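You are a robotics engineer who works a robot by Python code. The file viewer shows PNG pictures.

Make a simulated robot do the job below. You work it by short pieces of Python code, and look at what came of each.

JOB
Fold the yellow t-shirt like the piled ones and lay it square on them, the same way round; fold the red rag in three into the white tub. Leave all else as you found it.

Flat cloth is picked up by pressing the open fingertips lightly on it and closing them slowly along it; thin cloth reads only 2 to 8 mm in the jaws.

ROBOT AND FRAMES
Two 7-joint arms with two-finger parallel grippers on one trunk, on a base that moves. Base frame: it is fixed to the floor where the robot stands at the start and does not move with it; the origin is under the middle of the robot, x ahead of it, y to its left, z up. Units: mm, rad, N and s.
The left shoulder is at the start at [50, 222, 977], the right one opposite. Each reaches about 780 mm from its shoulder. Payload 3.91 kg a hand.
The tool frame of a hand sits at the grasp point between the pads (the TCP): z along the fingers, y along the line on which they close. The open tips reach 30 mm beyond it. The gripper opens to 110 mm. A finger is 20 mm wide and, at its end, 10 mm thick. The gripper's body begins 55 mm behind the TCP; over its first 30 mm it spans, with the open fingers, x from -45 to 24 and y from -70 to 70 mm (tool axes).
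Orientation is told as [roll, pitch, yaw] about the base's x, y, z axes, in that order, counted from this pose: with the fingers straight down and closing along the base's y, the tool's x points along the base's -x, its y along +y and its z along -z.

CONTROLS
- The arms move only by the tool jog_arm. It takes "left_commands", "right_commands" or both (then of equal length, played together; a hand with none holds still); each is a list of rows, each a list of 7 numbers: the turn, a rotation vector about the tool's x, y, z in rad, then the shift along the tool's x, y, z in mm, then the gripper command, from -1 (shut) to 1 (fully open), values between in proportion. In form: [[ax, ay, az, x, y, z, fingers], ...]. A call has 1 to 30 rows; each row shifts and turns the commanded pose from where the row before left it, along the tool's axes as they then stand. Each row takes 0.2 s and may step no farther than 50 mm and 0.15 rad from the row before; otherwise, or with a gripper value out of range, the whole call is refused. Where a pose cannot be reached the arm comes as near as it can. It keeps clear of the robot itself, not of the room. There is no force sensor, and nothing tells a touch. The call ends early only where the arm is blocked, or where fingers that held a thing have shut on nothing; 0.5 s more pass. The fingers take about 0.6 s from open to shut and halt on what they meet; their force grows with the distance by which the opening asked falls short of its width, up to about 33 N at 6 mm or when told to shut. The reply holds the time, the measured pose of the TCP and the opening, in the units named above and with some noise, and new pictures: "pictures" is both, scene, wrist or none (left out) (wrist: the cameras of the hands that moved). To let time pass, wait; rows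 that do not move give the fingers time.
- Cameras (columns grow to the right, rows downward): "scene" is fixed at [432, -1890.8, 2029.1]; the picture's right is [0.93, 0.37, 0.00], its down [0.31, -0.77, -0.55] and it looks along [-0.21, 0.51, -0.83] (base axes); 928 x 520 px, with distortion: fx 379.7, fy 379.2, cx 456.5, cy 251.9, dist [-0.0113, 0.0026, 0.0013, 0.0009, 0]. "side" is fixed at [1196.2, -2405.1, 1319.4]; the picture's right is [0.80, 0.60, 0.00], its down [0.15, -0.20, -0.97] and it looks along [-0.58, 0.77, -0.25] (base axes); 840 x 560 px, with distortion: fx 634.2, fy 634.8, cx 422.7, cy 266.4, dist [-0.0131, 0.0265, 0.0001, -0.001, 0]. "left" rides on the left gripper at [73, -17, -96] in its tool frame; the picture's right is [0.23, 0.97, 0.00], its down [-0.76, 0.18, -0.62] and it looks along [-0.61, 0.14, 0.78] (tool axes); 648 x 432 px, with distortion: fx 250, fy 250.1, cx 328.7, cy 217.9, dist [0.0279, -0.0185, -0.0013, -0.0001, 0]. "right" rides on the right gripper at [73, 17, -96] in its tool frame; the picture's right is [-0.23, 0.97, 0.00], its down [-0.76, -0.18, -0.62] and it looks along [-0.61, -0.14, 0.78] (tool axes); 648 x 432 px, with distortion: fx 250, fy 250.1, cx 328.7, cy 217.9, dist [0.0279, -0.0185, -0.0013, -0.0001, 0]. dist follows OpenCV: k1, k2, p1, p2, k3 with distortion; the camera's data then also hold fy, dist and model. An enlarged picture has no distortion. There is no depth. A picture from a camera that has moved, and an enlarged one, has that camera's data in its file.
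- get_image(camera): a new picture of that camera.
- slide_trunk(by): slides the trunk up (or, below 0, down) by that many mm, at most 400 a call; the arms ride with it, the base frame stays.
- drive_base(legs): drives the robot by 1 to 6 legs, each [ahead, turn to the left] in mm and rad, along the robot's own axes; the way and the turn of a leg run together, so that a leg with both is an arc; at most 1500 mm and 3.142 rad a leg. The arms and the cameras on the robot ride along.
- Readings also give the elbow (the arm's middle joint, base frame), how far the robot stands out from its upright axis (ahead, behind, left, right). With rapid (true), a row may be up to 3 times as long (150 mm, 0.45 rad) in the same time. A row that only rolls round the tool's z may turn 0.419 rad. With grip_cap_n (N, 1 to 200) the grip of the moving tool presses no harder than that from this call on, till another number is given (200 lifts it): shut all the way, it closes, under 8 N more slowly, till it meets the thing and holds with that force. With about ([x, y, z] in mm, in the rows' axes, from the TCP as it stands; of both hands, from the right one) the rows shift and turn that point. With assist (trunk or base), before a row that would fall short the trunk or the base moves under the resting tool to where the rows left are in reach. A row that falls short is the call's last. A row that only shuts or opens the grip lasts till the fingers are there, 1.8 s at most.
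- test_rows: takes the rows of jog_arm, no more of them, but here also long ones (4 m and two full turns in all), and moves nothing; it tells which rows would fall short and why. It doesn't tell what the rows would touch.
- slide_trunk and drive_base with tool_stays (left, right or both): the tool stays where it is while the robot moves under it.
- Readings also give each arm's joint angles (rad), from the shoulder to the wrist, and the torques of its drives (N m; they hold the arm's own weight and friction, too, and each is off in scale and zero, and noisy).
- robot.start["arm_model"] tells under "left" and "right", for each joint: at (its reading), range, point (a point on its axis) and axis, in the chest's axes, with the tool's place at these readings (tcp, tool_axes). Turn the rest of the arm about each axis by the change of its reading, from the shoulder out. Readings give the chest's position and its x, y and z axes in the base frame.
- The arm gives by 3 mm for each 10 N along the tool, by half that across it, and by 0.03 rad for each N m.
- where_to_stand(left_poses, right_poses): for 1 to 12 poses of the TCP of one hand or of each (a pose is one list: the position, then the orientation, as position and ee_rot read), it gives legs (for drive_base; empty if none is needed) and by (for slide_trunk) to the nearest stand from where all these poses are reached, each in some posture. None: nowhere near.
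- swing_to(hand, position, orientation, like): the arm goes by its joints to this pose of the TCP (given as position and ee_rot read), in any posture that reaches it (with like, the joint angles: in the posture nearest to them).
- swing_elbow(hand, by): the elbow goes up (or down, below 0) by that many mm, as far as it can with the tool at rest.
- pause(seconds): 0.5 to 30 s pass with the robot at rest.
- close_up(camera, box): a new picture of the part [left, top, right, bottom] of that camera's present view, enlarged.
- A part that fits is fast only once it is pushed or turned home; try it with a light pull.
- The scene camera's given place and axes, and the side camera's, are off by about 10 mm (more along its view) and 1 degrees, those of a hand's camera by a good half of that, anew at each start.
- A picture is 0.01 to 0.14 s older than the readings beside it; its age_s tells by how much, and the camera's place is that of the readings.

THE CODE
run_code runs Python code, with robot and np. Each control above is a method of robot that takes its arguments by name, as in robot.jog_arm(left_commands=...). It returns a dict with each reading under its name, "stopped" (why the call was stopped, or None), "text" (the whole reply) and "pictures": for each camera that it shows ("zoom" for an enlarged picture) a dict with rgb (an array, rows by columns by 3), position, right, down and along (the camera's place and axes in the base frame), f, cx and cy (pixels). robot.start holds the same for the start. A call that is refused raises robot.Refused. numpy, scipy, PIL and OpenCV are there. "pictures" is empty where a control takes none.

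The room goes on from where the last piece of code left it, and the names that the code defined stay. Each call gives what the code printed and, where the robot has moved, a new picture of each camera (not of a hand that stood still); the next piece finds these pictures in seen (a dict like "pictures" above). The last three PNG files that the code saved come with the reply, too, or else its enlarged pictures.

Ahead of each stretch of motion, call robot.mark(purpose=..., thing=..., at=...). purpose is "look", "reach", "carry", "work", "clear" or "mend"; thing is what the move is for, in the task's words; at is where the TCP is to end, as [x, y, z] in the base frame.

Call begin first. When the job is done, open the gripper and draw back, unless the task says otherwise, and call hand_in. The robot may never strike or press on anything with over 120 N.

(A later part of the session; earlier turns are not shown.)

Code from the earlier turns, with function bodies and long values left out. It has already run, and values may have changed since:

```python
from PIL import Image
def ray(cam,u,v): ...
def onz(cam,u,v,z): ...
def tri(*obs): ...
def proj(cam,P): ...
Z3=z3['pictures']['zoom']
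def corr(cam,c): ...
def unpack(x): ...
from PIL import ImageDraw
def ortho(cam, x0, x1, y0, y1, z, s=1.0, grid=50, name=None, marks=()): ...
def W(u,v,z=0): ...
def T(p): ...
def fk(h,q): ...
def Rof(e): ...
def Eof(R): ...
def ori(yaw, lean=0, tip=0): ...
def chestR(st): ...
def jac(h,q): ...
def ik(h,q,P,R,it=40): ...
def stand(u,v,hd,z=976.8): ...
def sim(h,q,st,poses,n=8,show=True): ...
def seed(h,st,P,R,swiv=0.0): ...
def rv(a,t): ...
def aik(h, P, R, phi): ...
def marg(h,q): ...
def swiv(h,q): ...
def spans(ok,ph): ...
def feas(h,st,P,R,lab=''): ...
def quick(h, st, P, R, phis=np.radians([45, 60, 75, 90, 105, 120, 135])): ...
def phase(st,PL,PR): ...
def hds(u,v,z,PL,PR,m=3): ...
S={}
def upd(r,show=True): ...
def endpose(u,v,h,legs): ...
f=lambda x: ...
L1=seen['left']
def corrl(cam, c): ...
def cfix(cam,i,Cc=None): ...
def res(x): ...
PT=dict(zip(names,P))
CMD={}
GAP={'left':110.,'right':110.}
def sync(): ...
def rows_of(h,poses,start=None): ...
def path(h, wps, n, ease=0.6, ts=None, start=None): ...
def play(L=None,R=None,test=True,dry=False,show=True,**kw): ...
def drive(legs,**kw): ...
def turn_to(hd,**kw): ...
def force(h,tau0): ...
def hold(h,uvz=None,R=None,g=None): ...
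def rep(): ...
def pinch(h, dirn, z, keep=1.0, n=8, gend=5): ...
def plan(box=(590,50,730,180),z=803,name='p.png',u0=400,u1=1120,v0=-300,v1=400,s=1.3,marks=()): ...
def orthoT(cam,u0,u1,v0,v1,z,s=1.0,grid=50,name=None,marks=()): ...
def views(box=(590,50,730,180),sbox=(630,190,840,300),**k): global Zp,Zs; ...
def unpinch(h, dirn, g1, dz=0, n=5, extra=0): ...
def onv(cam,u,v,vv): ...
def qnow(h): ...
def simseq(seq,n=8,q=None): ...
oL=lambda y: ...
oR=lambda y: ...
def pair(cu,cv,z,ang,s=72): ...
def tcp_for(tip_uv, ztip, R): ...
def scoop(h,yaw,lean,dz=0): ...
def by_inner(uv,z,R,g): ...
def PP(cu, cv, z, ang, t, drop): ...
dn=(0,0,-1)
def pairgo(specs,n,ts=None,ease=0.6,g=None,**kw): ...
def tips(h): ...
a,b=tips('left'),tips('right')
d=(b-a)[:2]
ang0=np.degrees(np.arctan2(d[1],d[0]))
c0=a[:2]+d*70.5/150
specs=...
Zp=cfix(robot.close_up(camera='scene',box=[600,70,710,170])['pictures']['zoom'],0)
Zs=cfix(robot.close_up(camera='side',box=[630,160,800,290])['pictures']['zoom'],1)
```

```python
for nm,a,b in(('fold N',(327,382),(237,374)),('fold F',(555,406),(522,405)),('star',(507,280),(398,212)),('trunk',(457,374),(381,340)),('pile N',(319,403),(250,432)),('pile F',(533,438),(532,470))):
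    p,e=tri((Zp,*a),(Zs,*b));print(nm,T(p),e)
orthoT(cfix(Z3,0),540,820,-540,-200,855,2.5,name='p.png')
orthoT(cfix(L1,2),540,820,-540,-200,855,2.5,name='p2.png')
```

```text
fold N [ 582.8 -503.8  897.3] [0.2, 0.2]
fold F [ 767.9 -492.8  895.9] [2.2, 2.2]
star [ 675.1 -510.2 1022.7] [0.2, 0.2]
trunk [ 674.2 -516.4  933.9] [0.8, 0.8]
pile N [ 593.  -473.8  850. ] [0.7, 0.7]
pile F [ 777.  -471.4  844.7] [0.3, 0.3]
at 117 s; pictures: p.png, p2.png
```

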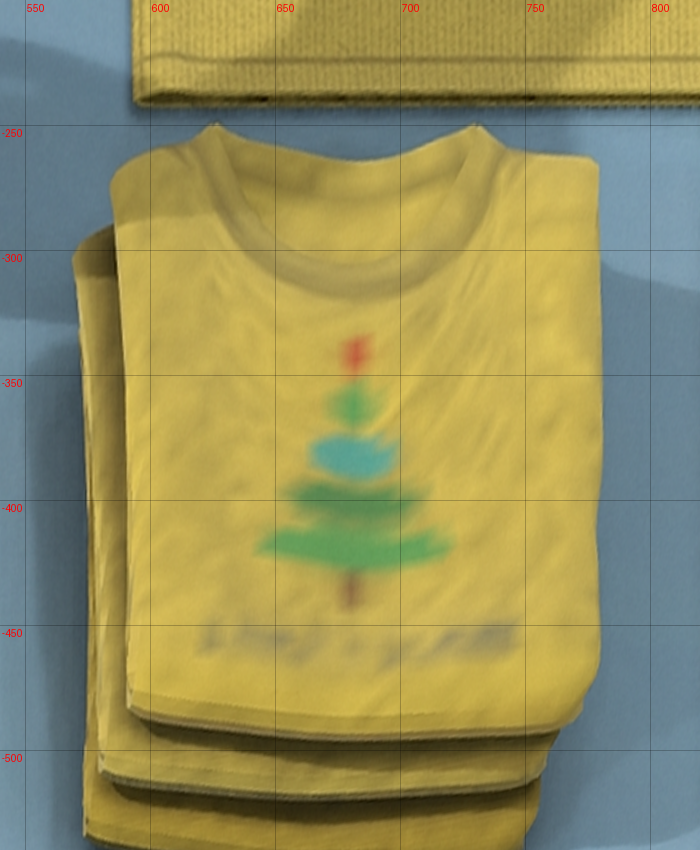

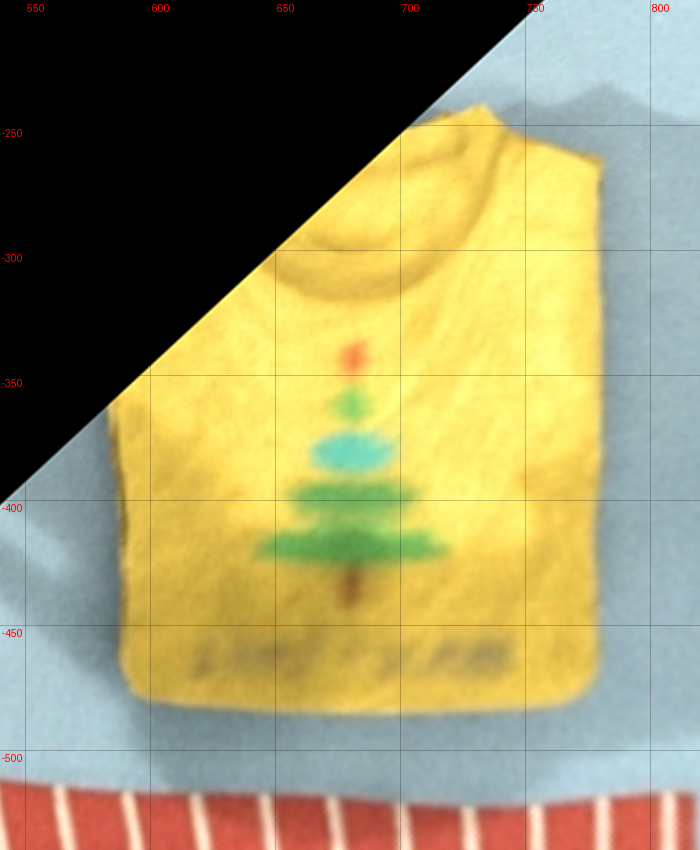

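```python
pairgo([(687,-468,1068,-180,-33,dn),(688,-455,1046,-180,-34,dn),(688,-418,1016,-180,-36,(0,-.2,-.98)),(688,-372,972,-180,-38,(0,-.45,-.89))],16)
Zp=cfix(robot.close_up(camera='scene',box=[605,85,700,170])['pictures']['zoom'],0);Image.fromarray(Zp['rgb']).save('z.png')
Zs=cfix(robot.close_up(camera='side',box=[650,190,780,290])['pictures']['zoom'],1);Image.fromarray(Zs['rgb']).save('zs.png')
```

```text
t 120.9 stopped None base [ 312.9 -186.2] hd -12.8 chest [ 313.4 -189.4 1182.1]
  l [ 759.2 -354.   995.6] rpy [  37.7   -2.1 -179.9] gap 6.3 elbow [ 696.9   40.2 1103. ] q 1.27 0.35 -1.30 1.59 1.44 -1.09 -1.75 phi 72
  r [ 608.1 -359.4  983.4] rpy [  37.7    0.1 -179.9] gap 7.0 elbow [ 574. -458. 1324.] q 2.11 0.00 -2.20 2.02 -1.29 1.49 1.52 phi 135
at 121 s; pictures: scene, right, left, side, z.png, zs.png
```

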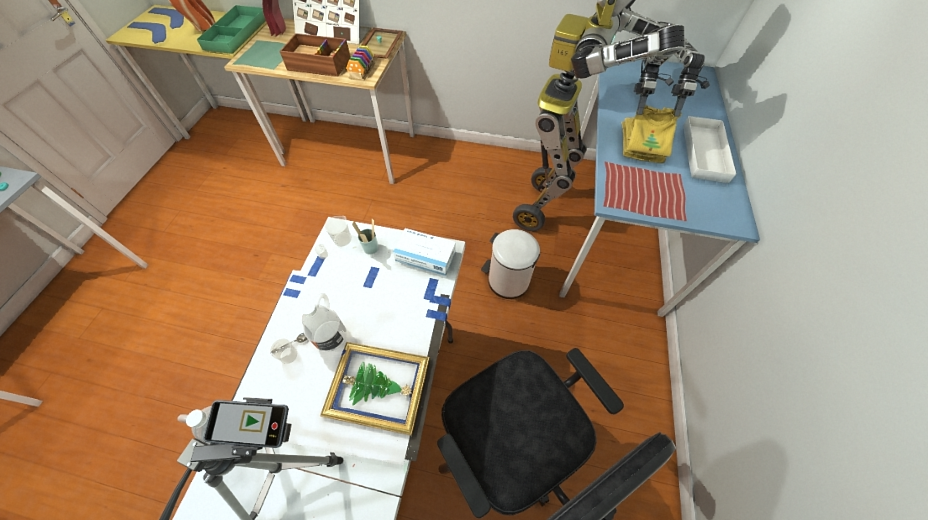

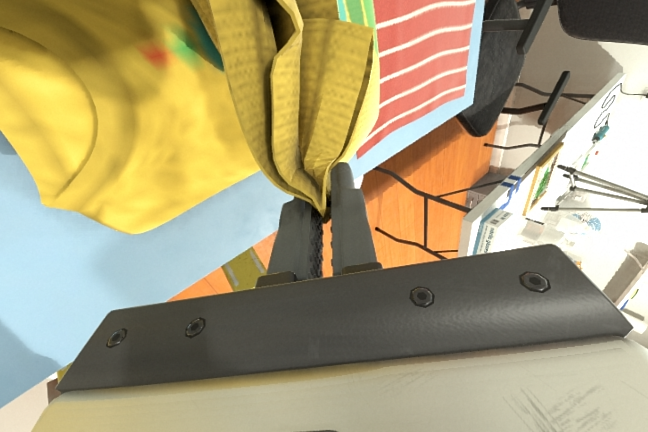

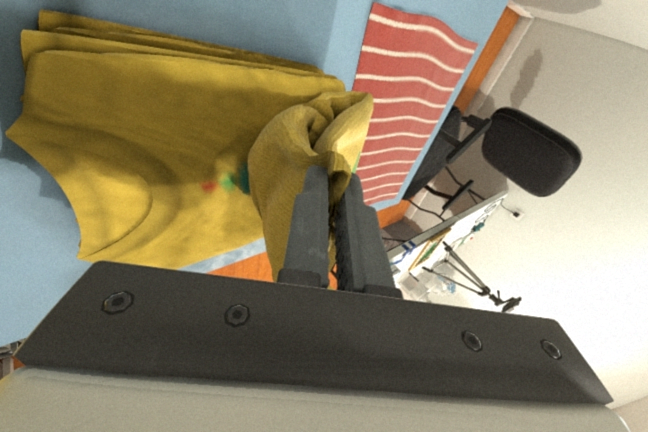

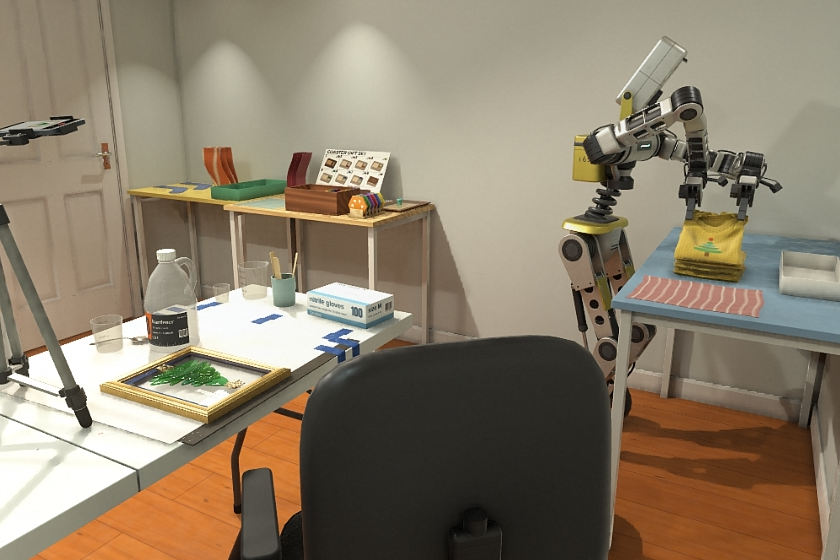

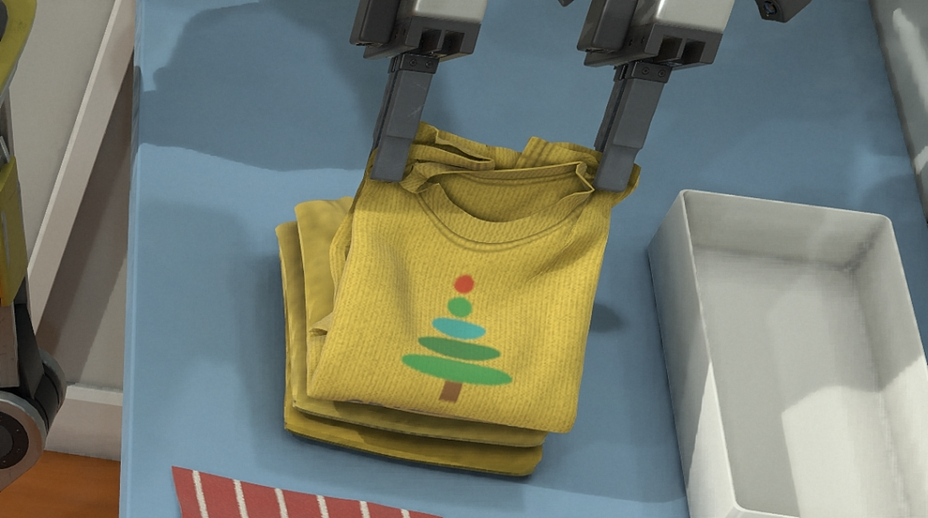

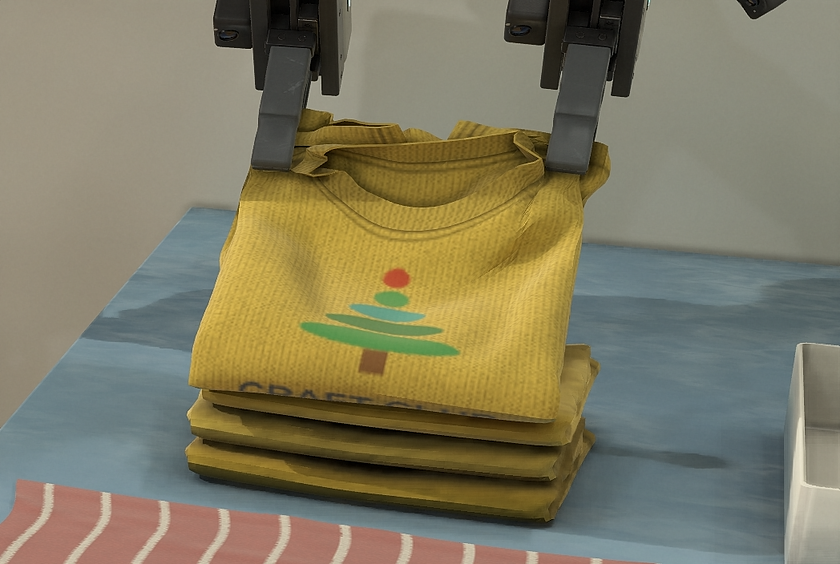

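```python
for nm,a,b in(('fold N',(307,396),(189,385)),('fold F',(570,432),(555,420)),('star',(464,284),(397,278)),('trunk',(451,392),(373,362))):
    p,e=tri((Zp,*a),(Zs,*b));print(nm,T(p),e)
pairgo([(687,-330,930,-180,-40,(0,-.7,-.7)),(686,-296,884,-180,-42,(0,-.98,-.15))],12)
Zp=cfix(robot.close_up(camera='scene',box=[605,90,700,170])['pictures']['zoom'],0);Image.fromarray(Zp['rgb']).save('z.png')
Zs=cfix(robot.close_up(camera='side',box=[655,205,775,290])['pictures']['zoom'],1);Image.fromarray(Zs['rgb']).save('zs.png')
orthoT(Zp,540,820,-540,-200,880,2.5,name='p.png')
```

```text
fold N [ 589.3 -498.4  858.4] [0.5, 0.5]
fold F [ 772.  -502.8  863.5] [0.4, 0.4]
star [ 681.8 -420.   914.4] [0.4, 0.4]
trunk [ 680.9 -502.8  883.6] [0.1, 0.1]
t 123.9 stopped None base [ 312.9 -186.2] hd -12.8 chest [ 313.5 -189.4 1181.6]
  l [ 757.3 -276.4  906.2] rpy [  41.8   -2.2 -179.8] gap 6.7 elbow [ 661.4  120.4 1059. ] q 1.05 0.61 -1.33 1.72 1.43 -0.88 -1.95 phi 74
  r [ 605.9 -289.   904.6] rpy [  41.8    0.2 -179.7] gap 7.0 elbow [ 609.  -393.5 1218. ] q 1.74 -0.24 -2.16 1.74 -1.42 1.65 1.66 phi 123
at 124 s; pictures: scene, right, left, side, z.png, zs.png, p.png
```

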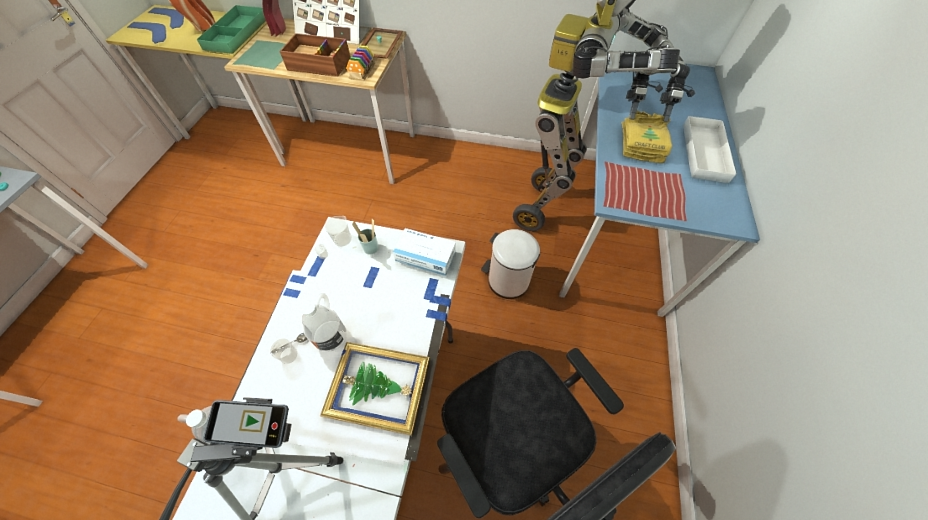

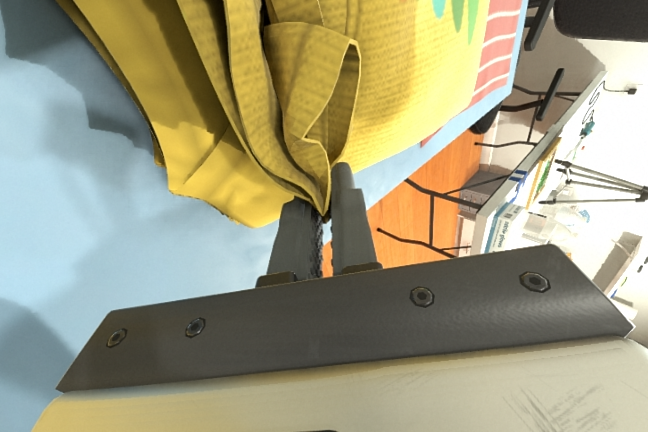

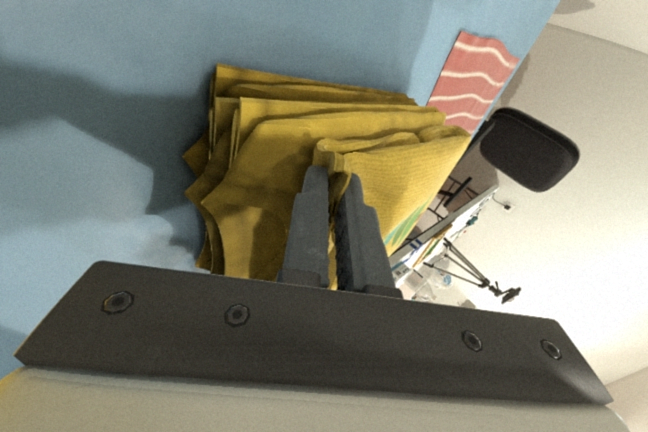

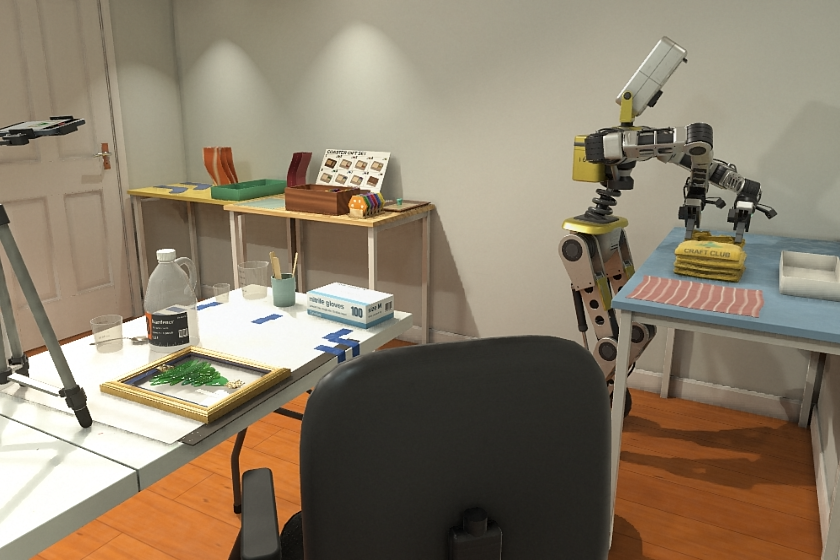

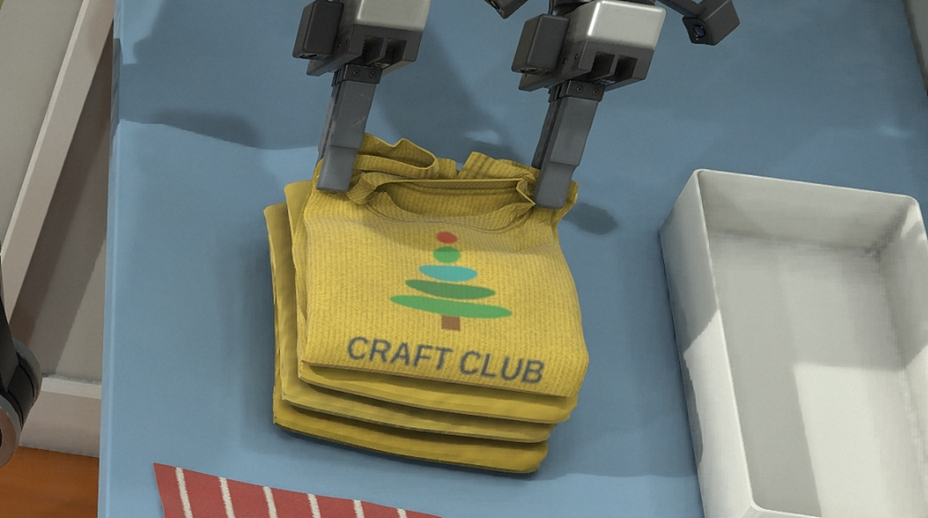

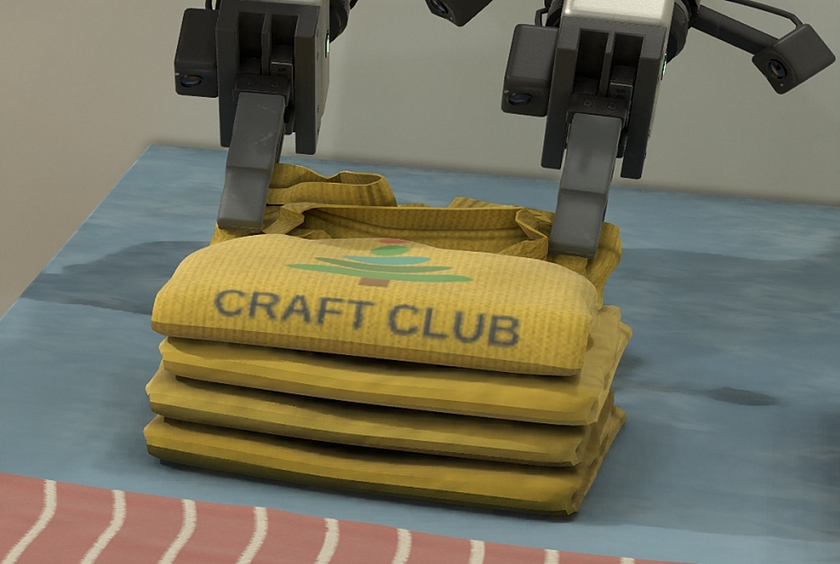

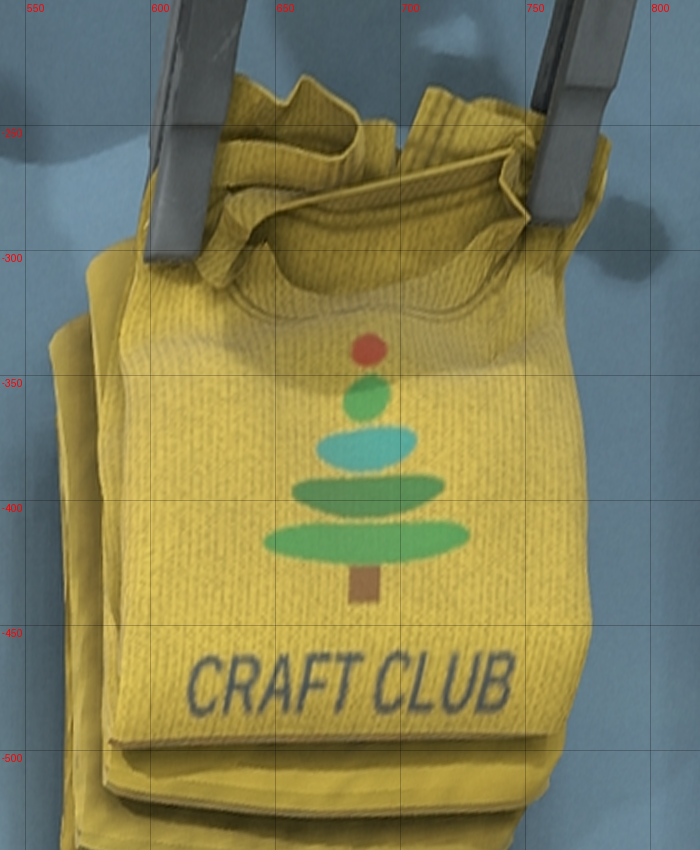

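```python
for nm,a,b in(('fold N',(299,358),(152,326)),('fold F',(577,396),(581,372)),('star',(447,238),(392,241)),('trunk',(451,323),(373,282)),('C left',(349,349),(216,303)),('B right',(542,372),(519,333)),('colN',(353,203),(265,238)),('colF',(533,204),(548,243))):
    p,e=tri((Zp,*a),(Zs,*b));print(nm,T(p),e)
print('pile star',T(PT['star']),'trunk',T(PT['trunk']))
```

```text
fold N [ 587.4 -477.5  867.2] [0.3, 0.3]
fold F [ 771.3 -478.1  868.7] [0.8, 0.8]
star [ 679.2 -366.   897.9] [0.2, 0.2]
trunk [ 679.  -453.5  894.7] [0.2, 0.2]
C left [ 614.9 -480.2  882.4] [0.1, 0.1]
B right [ 743.3 -475.   882.4] [0.1, 0.1]
colN [ 619.5 -324.8  885.8] [1.3, 1.3]
colF [ 744.2 -306.   892.7] [0.2, 0.2]
pile star [ 681.8 -343.   856.3] trunk [ 681.5 -435.5  854. ]
at 124 s; pictures: none, as the robot has not moved
```

```python
robot.mark(purpose='clear',thing='yellow t-shirt',at=W(757,-215,935).tolist())
Pz=PP(686,-294,875,-180,-42,(0,-1,0));out={}
for h,P,R in(('left',Pz[0],Pz[1]),('right',Pz[2],Pz[3])):
    P=np.array(P);y=T(R[:,1]);GAP[h]=7
    X=path(h,[(P,R,None)],2);X=[(a,b,0) for a,b,c in X]
    o=P+y*(26-7)/2
    X+=path(h,[(o,R,26),(o+[0,30,1],R,28),(o+[0,58,10],R,28),(o+[0,68,35],R,28)],13,ts=[.2,.55,.8,1],ease=0.2,start=X[-1][:2])
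    out[h]=X
play(out['left'],out['right'])
def look():
    global Zp,Zs
    Zp=cfix(robot.close_up(camera='scene',box=[605,95,695,170])['pictures']['zoom'],0);Image.fromarray(Zp['rgb']).save('z.png')
    Zs=cfix(robot.close_up(camera='side',box=[660,215,770,290])['pictures']['zoom'],1);Image.fromarray(Zs['rgb']).save('zs.png')
    orthoT(Zp,540,820,-540,-200,880,2.5,name='p.png')
look()
```

```text
t 127.4 stopped None base [ 312.9 -186.2] hd -12.8 chest [ 313.4 -189.3 1181.5]
  l [ 757.7 -212.6  938.1] rpy [ 41.8  -2.2 179.8] gap 28.9 elbow [ 641.4  175.1 1079. ] q 1.05 0.82 -1.25 1.86 1.56 -0.94 -2.04 phi 77
  r [ 605.8 -226.7  939.2] rpy [ 41.9  -0.2 180. ] gap 26.3 elbow [ 602.3 -351.  1223. ] q 1.76 -0.38 -2.04 1.57 -1.32 1.77 1.62 phi 120
at 127 s; pictures: scene, right, left, side, z.png, zs.png, p.png
```

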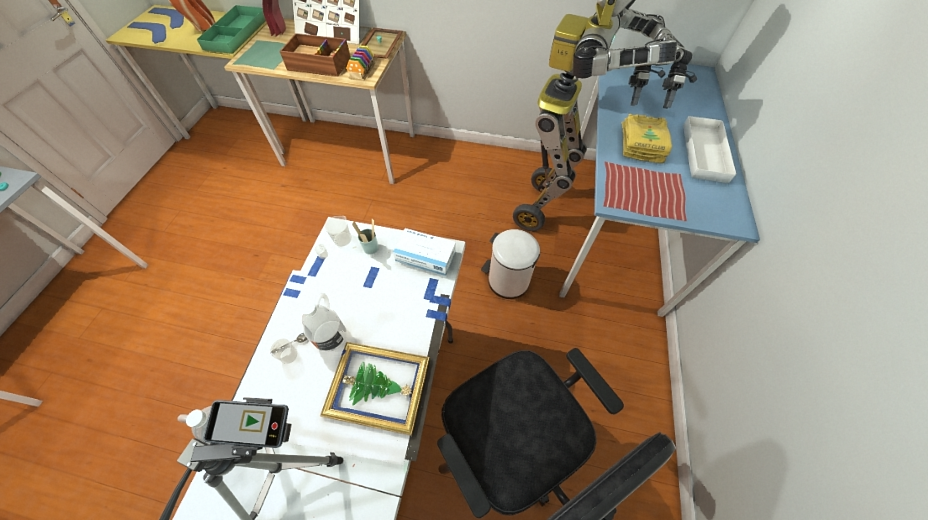

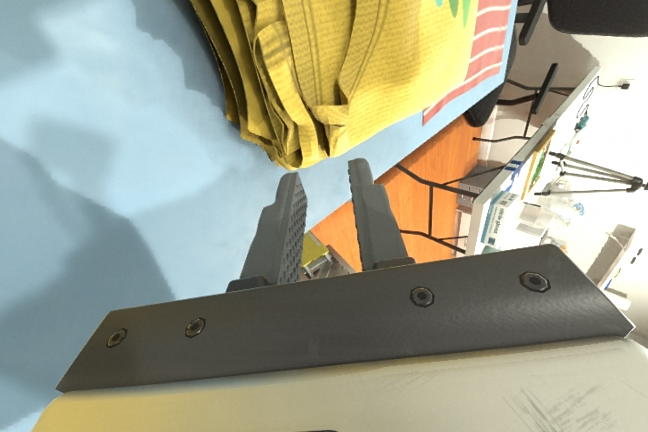

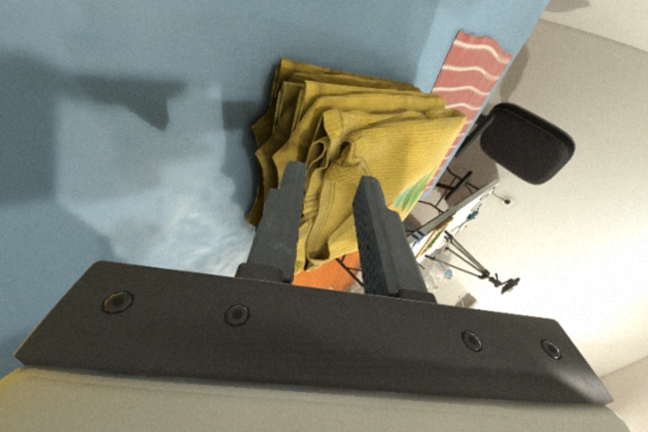

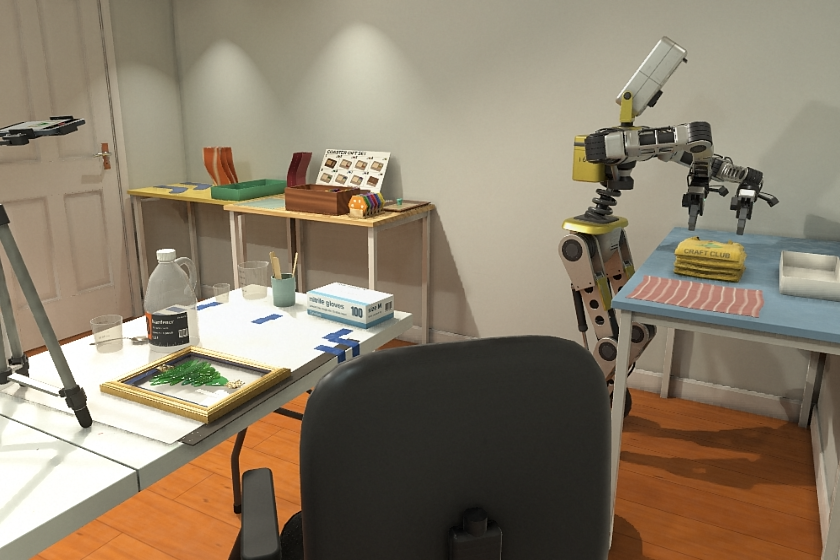

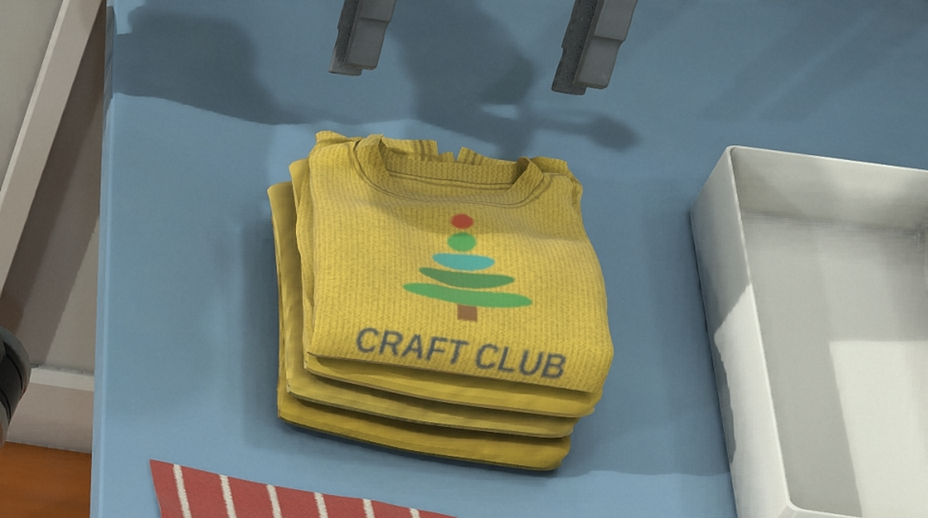

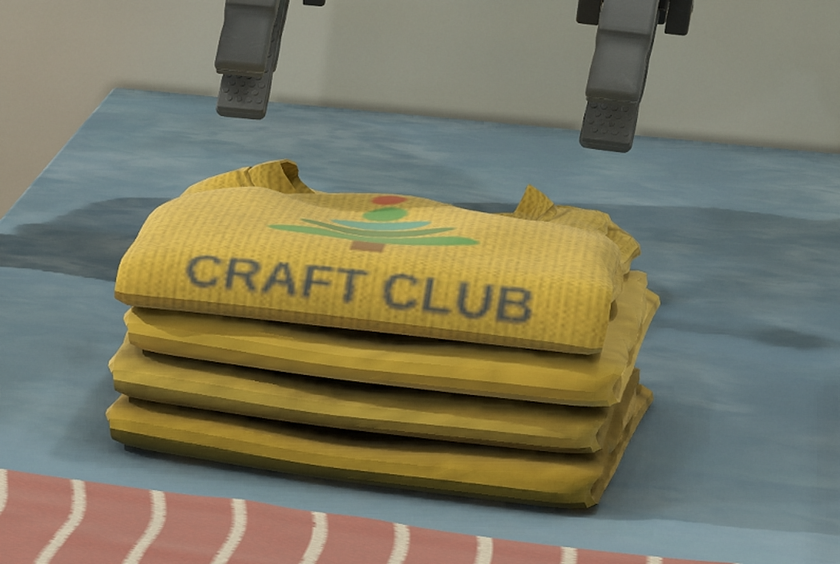

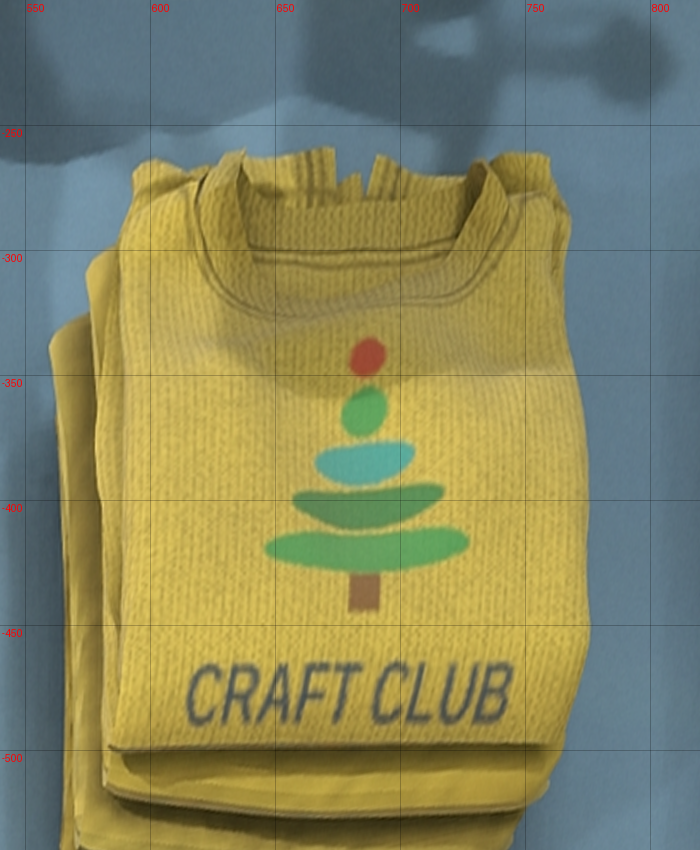

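```python
for nm,a,b in(('fold N',(305,351),(114,296)),('fold F',(603,391),(602,349)),('star',(462,221),(387,199)),('trunk',(467,313),(367,246)),('colN',(381,137),(289,161)),('colF',(527,157),(527,185))):
    p,e=tri((Zp,*a),(Zs,*b));print(nm,T(p),e)
Zl=cfix(robot.close_up(camera='left',box=[220,30,500,290])['pictures']['zoom'],2);Zr=cfix(robot.close_up(camera='right',box=[180,0,520,220])['pictures']['zoom'],3)
Image.fromarray(Zl['rgb']).save('zl.png');Image.fromarray(Zr['rgb']).save('zr.png')
orthoT(Zr,540,820,-540,-200,875,2.5,name='p.png')
```

```text
fold N [ 587.3 -481.3  867.2] [0.3, 0.3]
fold F [ 771.7 -480.9  868.4] [1.0, 1.0]
star [ 678.8 -367.3  897.5] [0.0, 0.0]
trunk [ 679.2 -455.7  894.2] [0.1, 0.1]
colN [ 631.4 -283.   893.7] [0.3, 0.3]
colF [ 727.7 -282.2  893. ] [0.4, 0.4]
at 127 s; pictures: zl.png, zr.png, p.png
```

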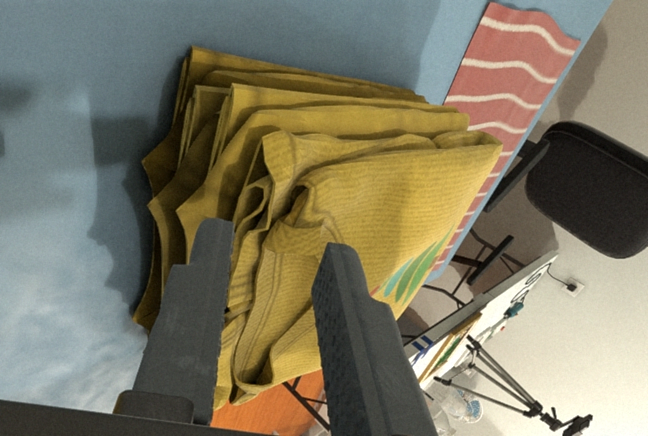

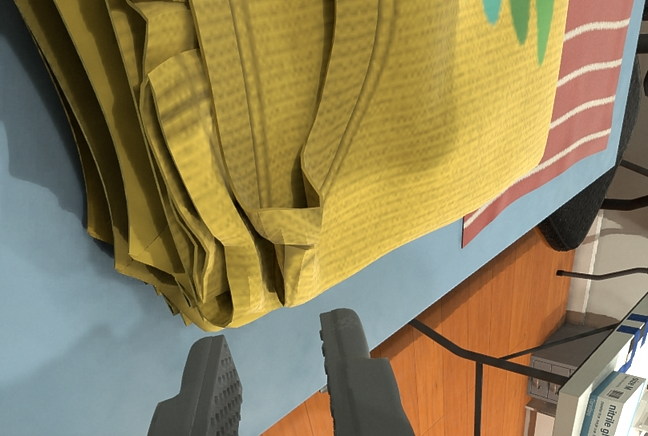

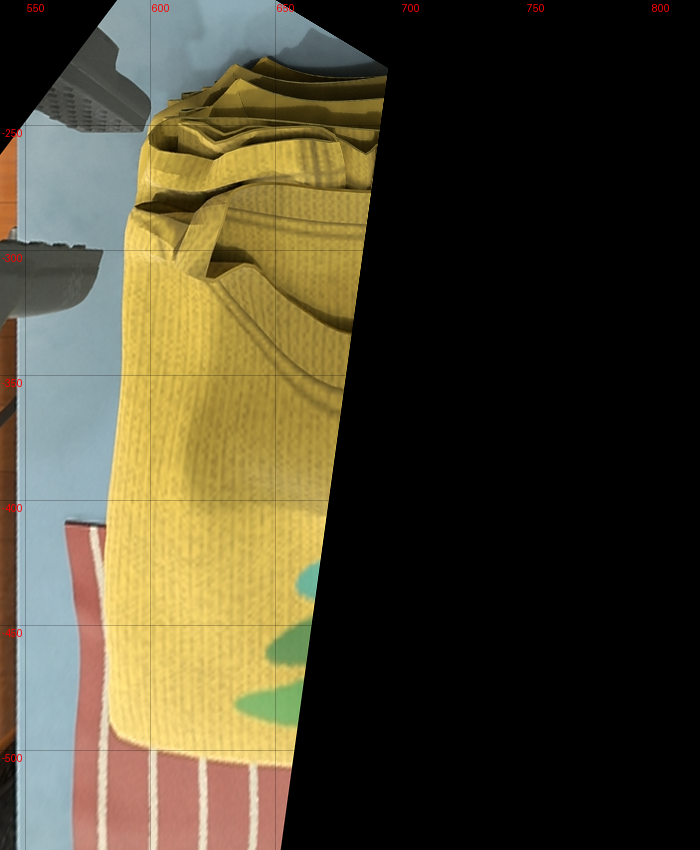

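```python
Zq=cfix(robot.close_up(camera='scene',box=[620,108,676,140])['pictures']['zoom'],0);Image.fromarray(Zq['rgb']).save('z.png')
Zl=cfix(robot.close_up(camera='left',box=[280,90,420,220])['pictures']['zoom'],2);Zr=cfix(robot.close_up(camera='right',box=[250,70,390,180])['pictures']['zoom'],3)
def gridpic(Z,name,step=50):
    I=Image.fromarray(Z['rgb']).convert('RGB');d=ImageDraw.Draw(I,'RGBA')
    for x in range(0,I.size[0],step):d.line([(x,0),(x,I.size[1])],fill=(0,0,0,35));d.text((x+2,2),str(x),fill=(255,0,0))
    for y in range(0,I.size[1],step):d.line([(0,y),(I.size[0],y)],fill=(0,0,0,35));d.text((2,y+2),str(y),fill=(255,0,0))
    I.save(name)
gridpic(Zq,'z.png');gridpic(Zl,'zl.png');gridpic(Zr,'zr.png')
```

```text
at 127 s; pictures: z.png, zl.png, zr.png
```

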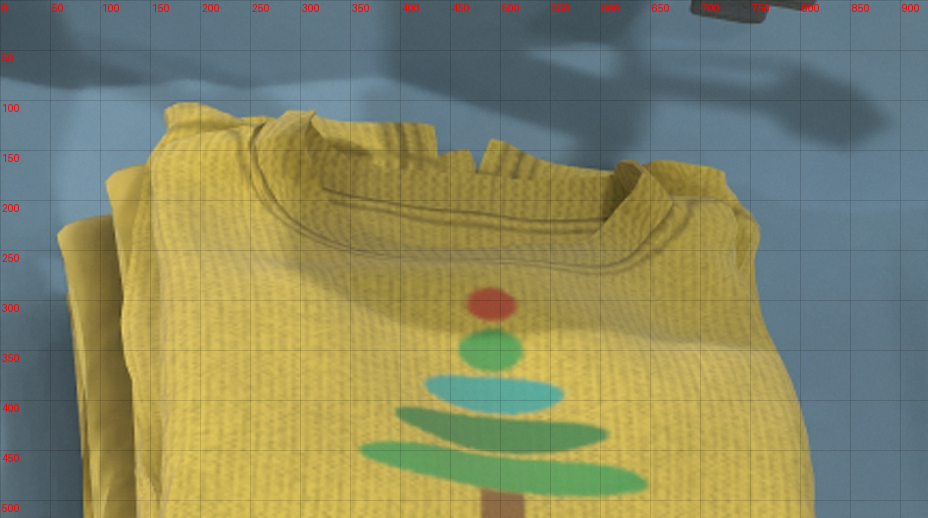

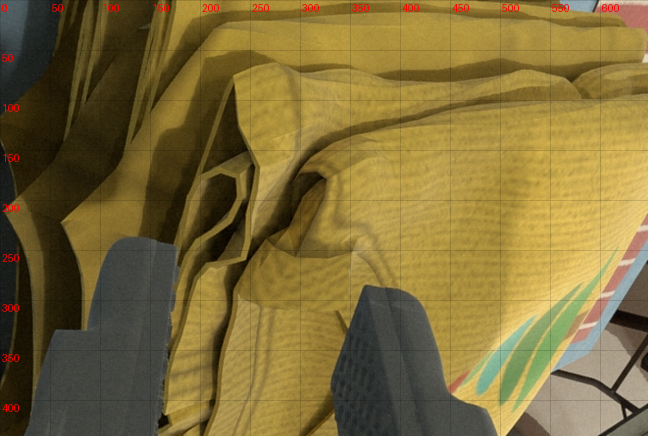

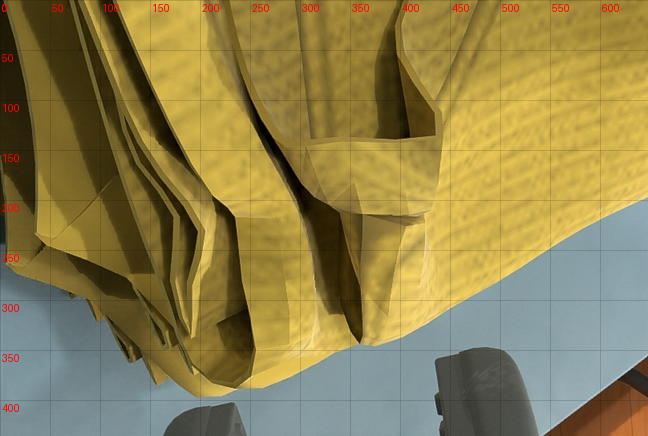

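```python
for nm,a,(Z,b) in(('near shoulder corner',(168,133),(Zr,(360,345))),('near collar base',(262,118),(Zr,(340,210))),('near collar tip',(313,112),(Zr,(310,140))),('near hem corner',(168,105),(Zr,(240,385))),('near hem top',(205,103),(Zr,(240,290))),
  ('far shoulder corner',(730,200),(Zl,(303,168))),('far shoulder mid',(690,196),(Zl,(322,180))),('far collar tip',(622,160),(Zl,(352,255))),('far hem corner',(724,172),(Zl,(235,75))),('far hem top',(660,160),(Zl,(257,170)))):
    p,e=tri((Zq,*a),(Z,*b));print(nm,T(p),e)
```

```text
near shoulder corner [ 594.6 -279.6  878.7] [0.5, 0.5]
near collar base [ 620.9 -276.6  885.9] [1.3, 1.3]
near collar tip [ 634.5 -272.8  888. ] [0.3, 0.3]
near hem corner [ 597.2 -256.3  872.4] [0.3, 0.3]
near hem top [ 610.3 -259.4  875.5] [3.9, 3.9]
far shoulder corner [ 761.5 -275.9  879.3] [0.3, 0.3]
far shoulder mid [ 753.5 -280.9  880.4] [5.4, 5.4]
far collar tip [ 733.3 -286.6  890.6] [10.9, 10.9]
far hem corner [ 771.6 -254.6  871.8] [8.0, 8.0]
far hem top [ 751.4 -262.3  876.6] [9.9, 9.9]
at 127 s; pictures: none, as the robot has not moved
```

```python
robot.mark(purpose='work',thing='yellow t-shirt',at=W(752,-262,895).tolist())
RL=ori(-180,-2,-30);RR=ori(-180,0,-30)
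def both(v,z,g=0):return (tcp_for((752,v),z,RL),RL,g),(tcp_for((608,v),z,RR),RR,g)
W_=[both(-285,915),both(-308,900),both(-308,878)]
r=play(path('left',[w[0] for w in W_],10,ts=[.45,.72,1]),path('right',[w[1] for w in W_],10,ts=[.45,.72,1]))
t0={h:np.array(S[h+'_joint torques']) for h in('left','right')}
for z in(869,):
    w=both(-308,z);play(path('left',[w[0]],2),path('right',[w[1]],2),show=False,test=False);rep()
look()
```

```text
t 129.8 stopped None base [ 312.9 -186.2] hd -12.8 chest [ 313.4 -189.3 1181.9]
  l [ 752.6 -293.   903.8] rpy [  30.3   -2.  -179.9] gap 0.0 elbow [ 680.8   81.1 1074. ] q 1.15 0.48 -1.40 1.66 1.35 -1.06 -1.80 phi 76
  r [ 607.3 -292.8  904.3] rpy [  29.9   -0.1 -179.9] gap 0.0 elbow [ 608.8 -442.  1223. ] q 1.74 -0.07 -2.10 1.86 -1.50 1.52 1.64 phi 118
l cmd 895.0 z 899.5 F [-1.7  3.6  8.7] | r cmd 895.0 z 898.9 F [ 0.6 -1.2 15.4]
at 131 s; pictures: scene, right, left, side, z.png, zs.png, p.png
```

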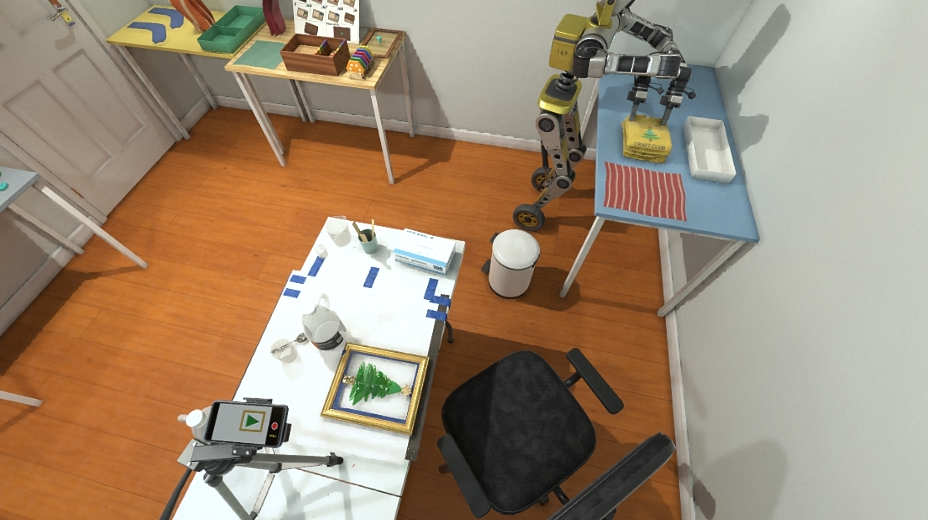

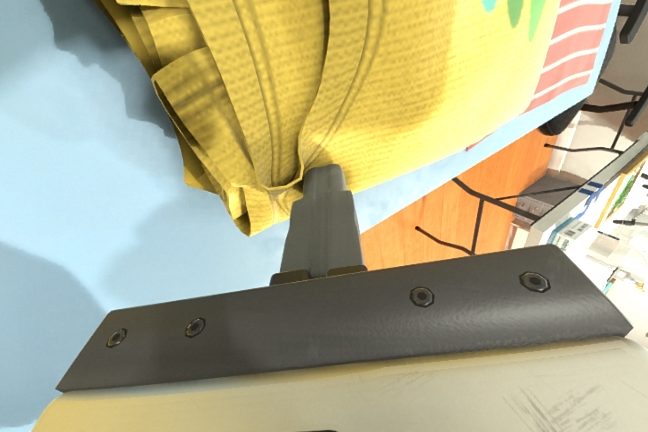

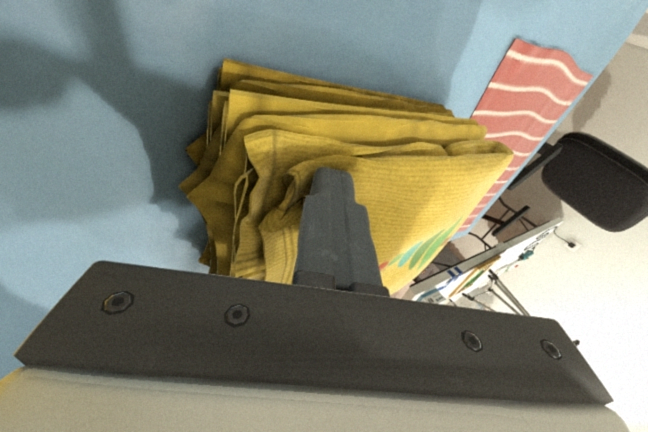

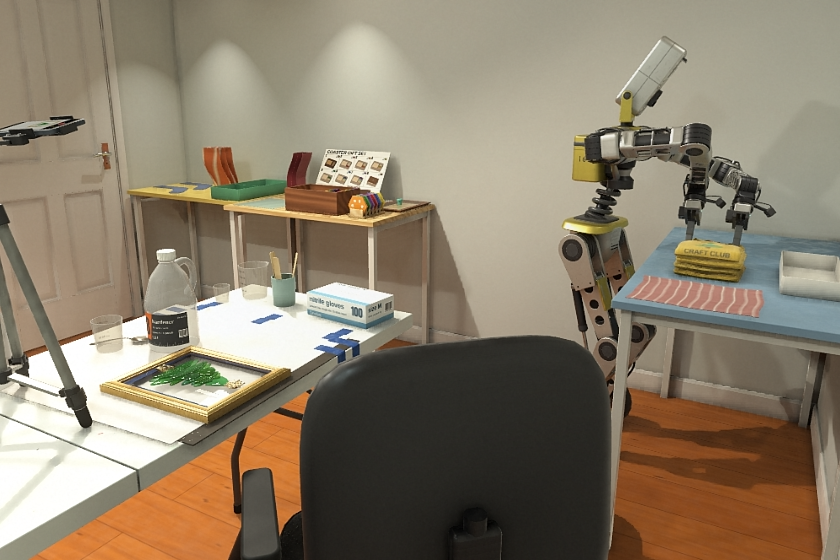

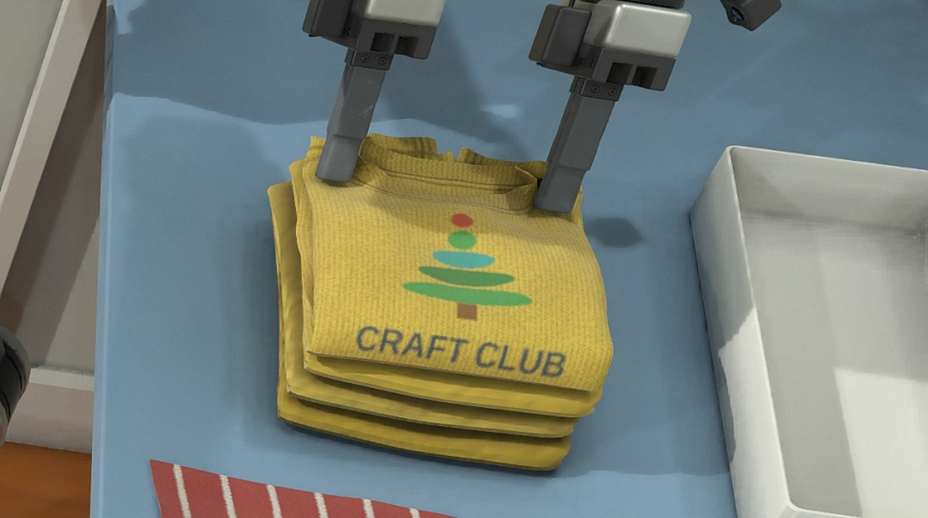

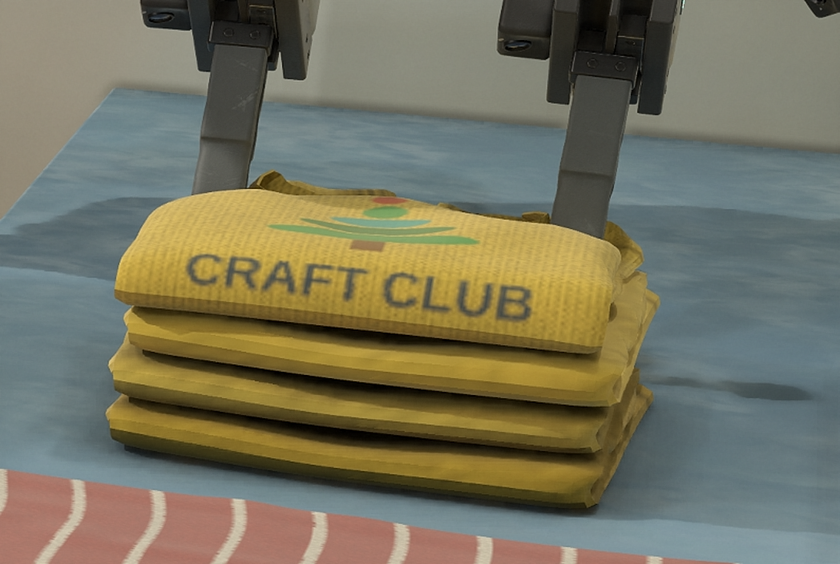

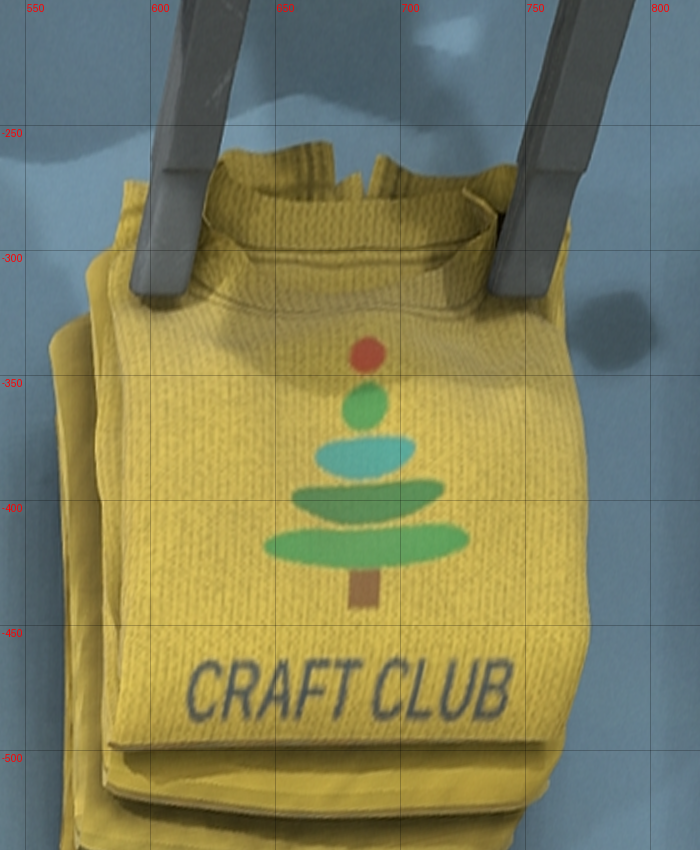

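```python
W_=[both(-308,873.5),both(-290,872.5)]
play(path('left',[w[0] for w in W_],9,ts=[.25,1],ease=0),path('right',[w[1] for w in W_],9,ts=[.25,1],ease=0));rep()
look()
```

```text
t 132.6 stopped None base [ 312.9 -186.2] hd -12.8 chest [ 313.1 -189.2 1181.9]
  l [ 752.5 -275.8  899.7] rpy [  30.2   -1.9 -179.9] gap 0.0 elbow [ 676.9   95.9 1073. ] q 1.14 0.54 -1.40 1.70 1.36 -1.06 -1.83 phi 76
  r [ 607.6 -274.9  899.6] rpy [ 30.   -0.1 180. ] gap 0.0 elbow [ 610.2 -426.  1215. ] q 1.72 -0.13 -2.09 1.80 -1.49 1.54 1.65 phi 117
l cmd 898.5 z 899.7 F [-1.9  1.2  5.1] | r cmd 898.5 z 899.6 F [ 0.  -2.9  6.5]
at 133 s; pictures: scene, right, left, side, z.png, zs.png, p.png
```

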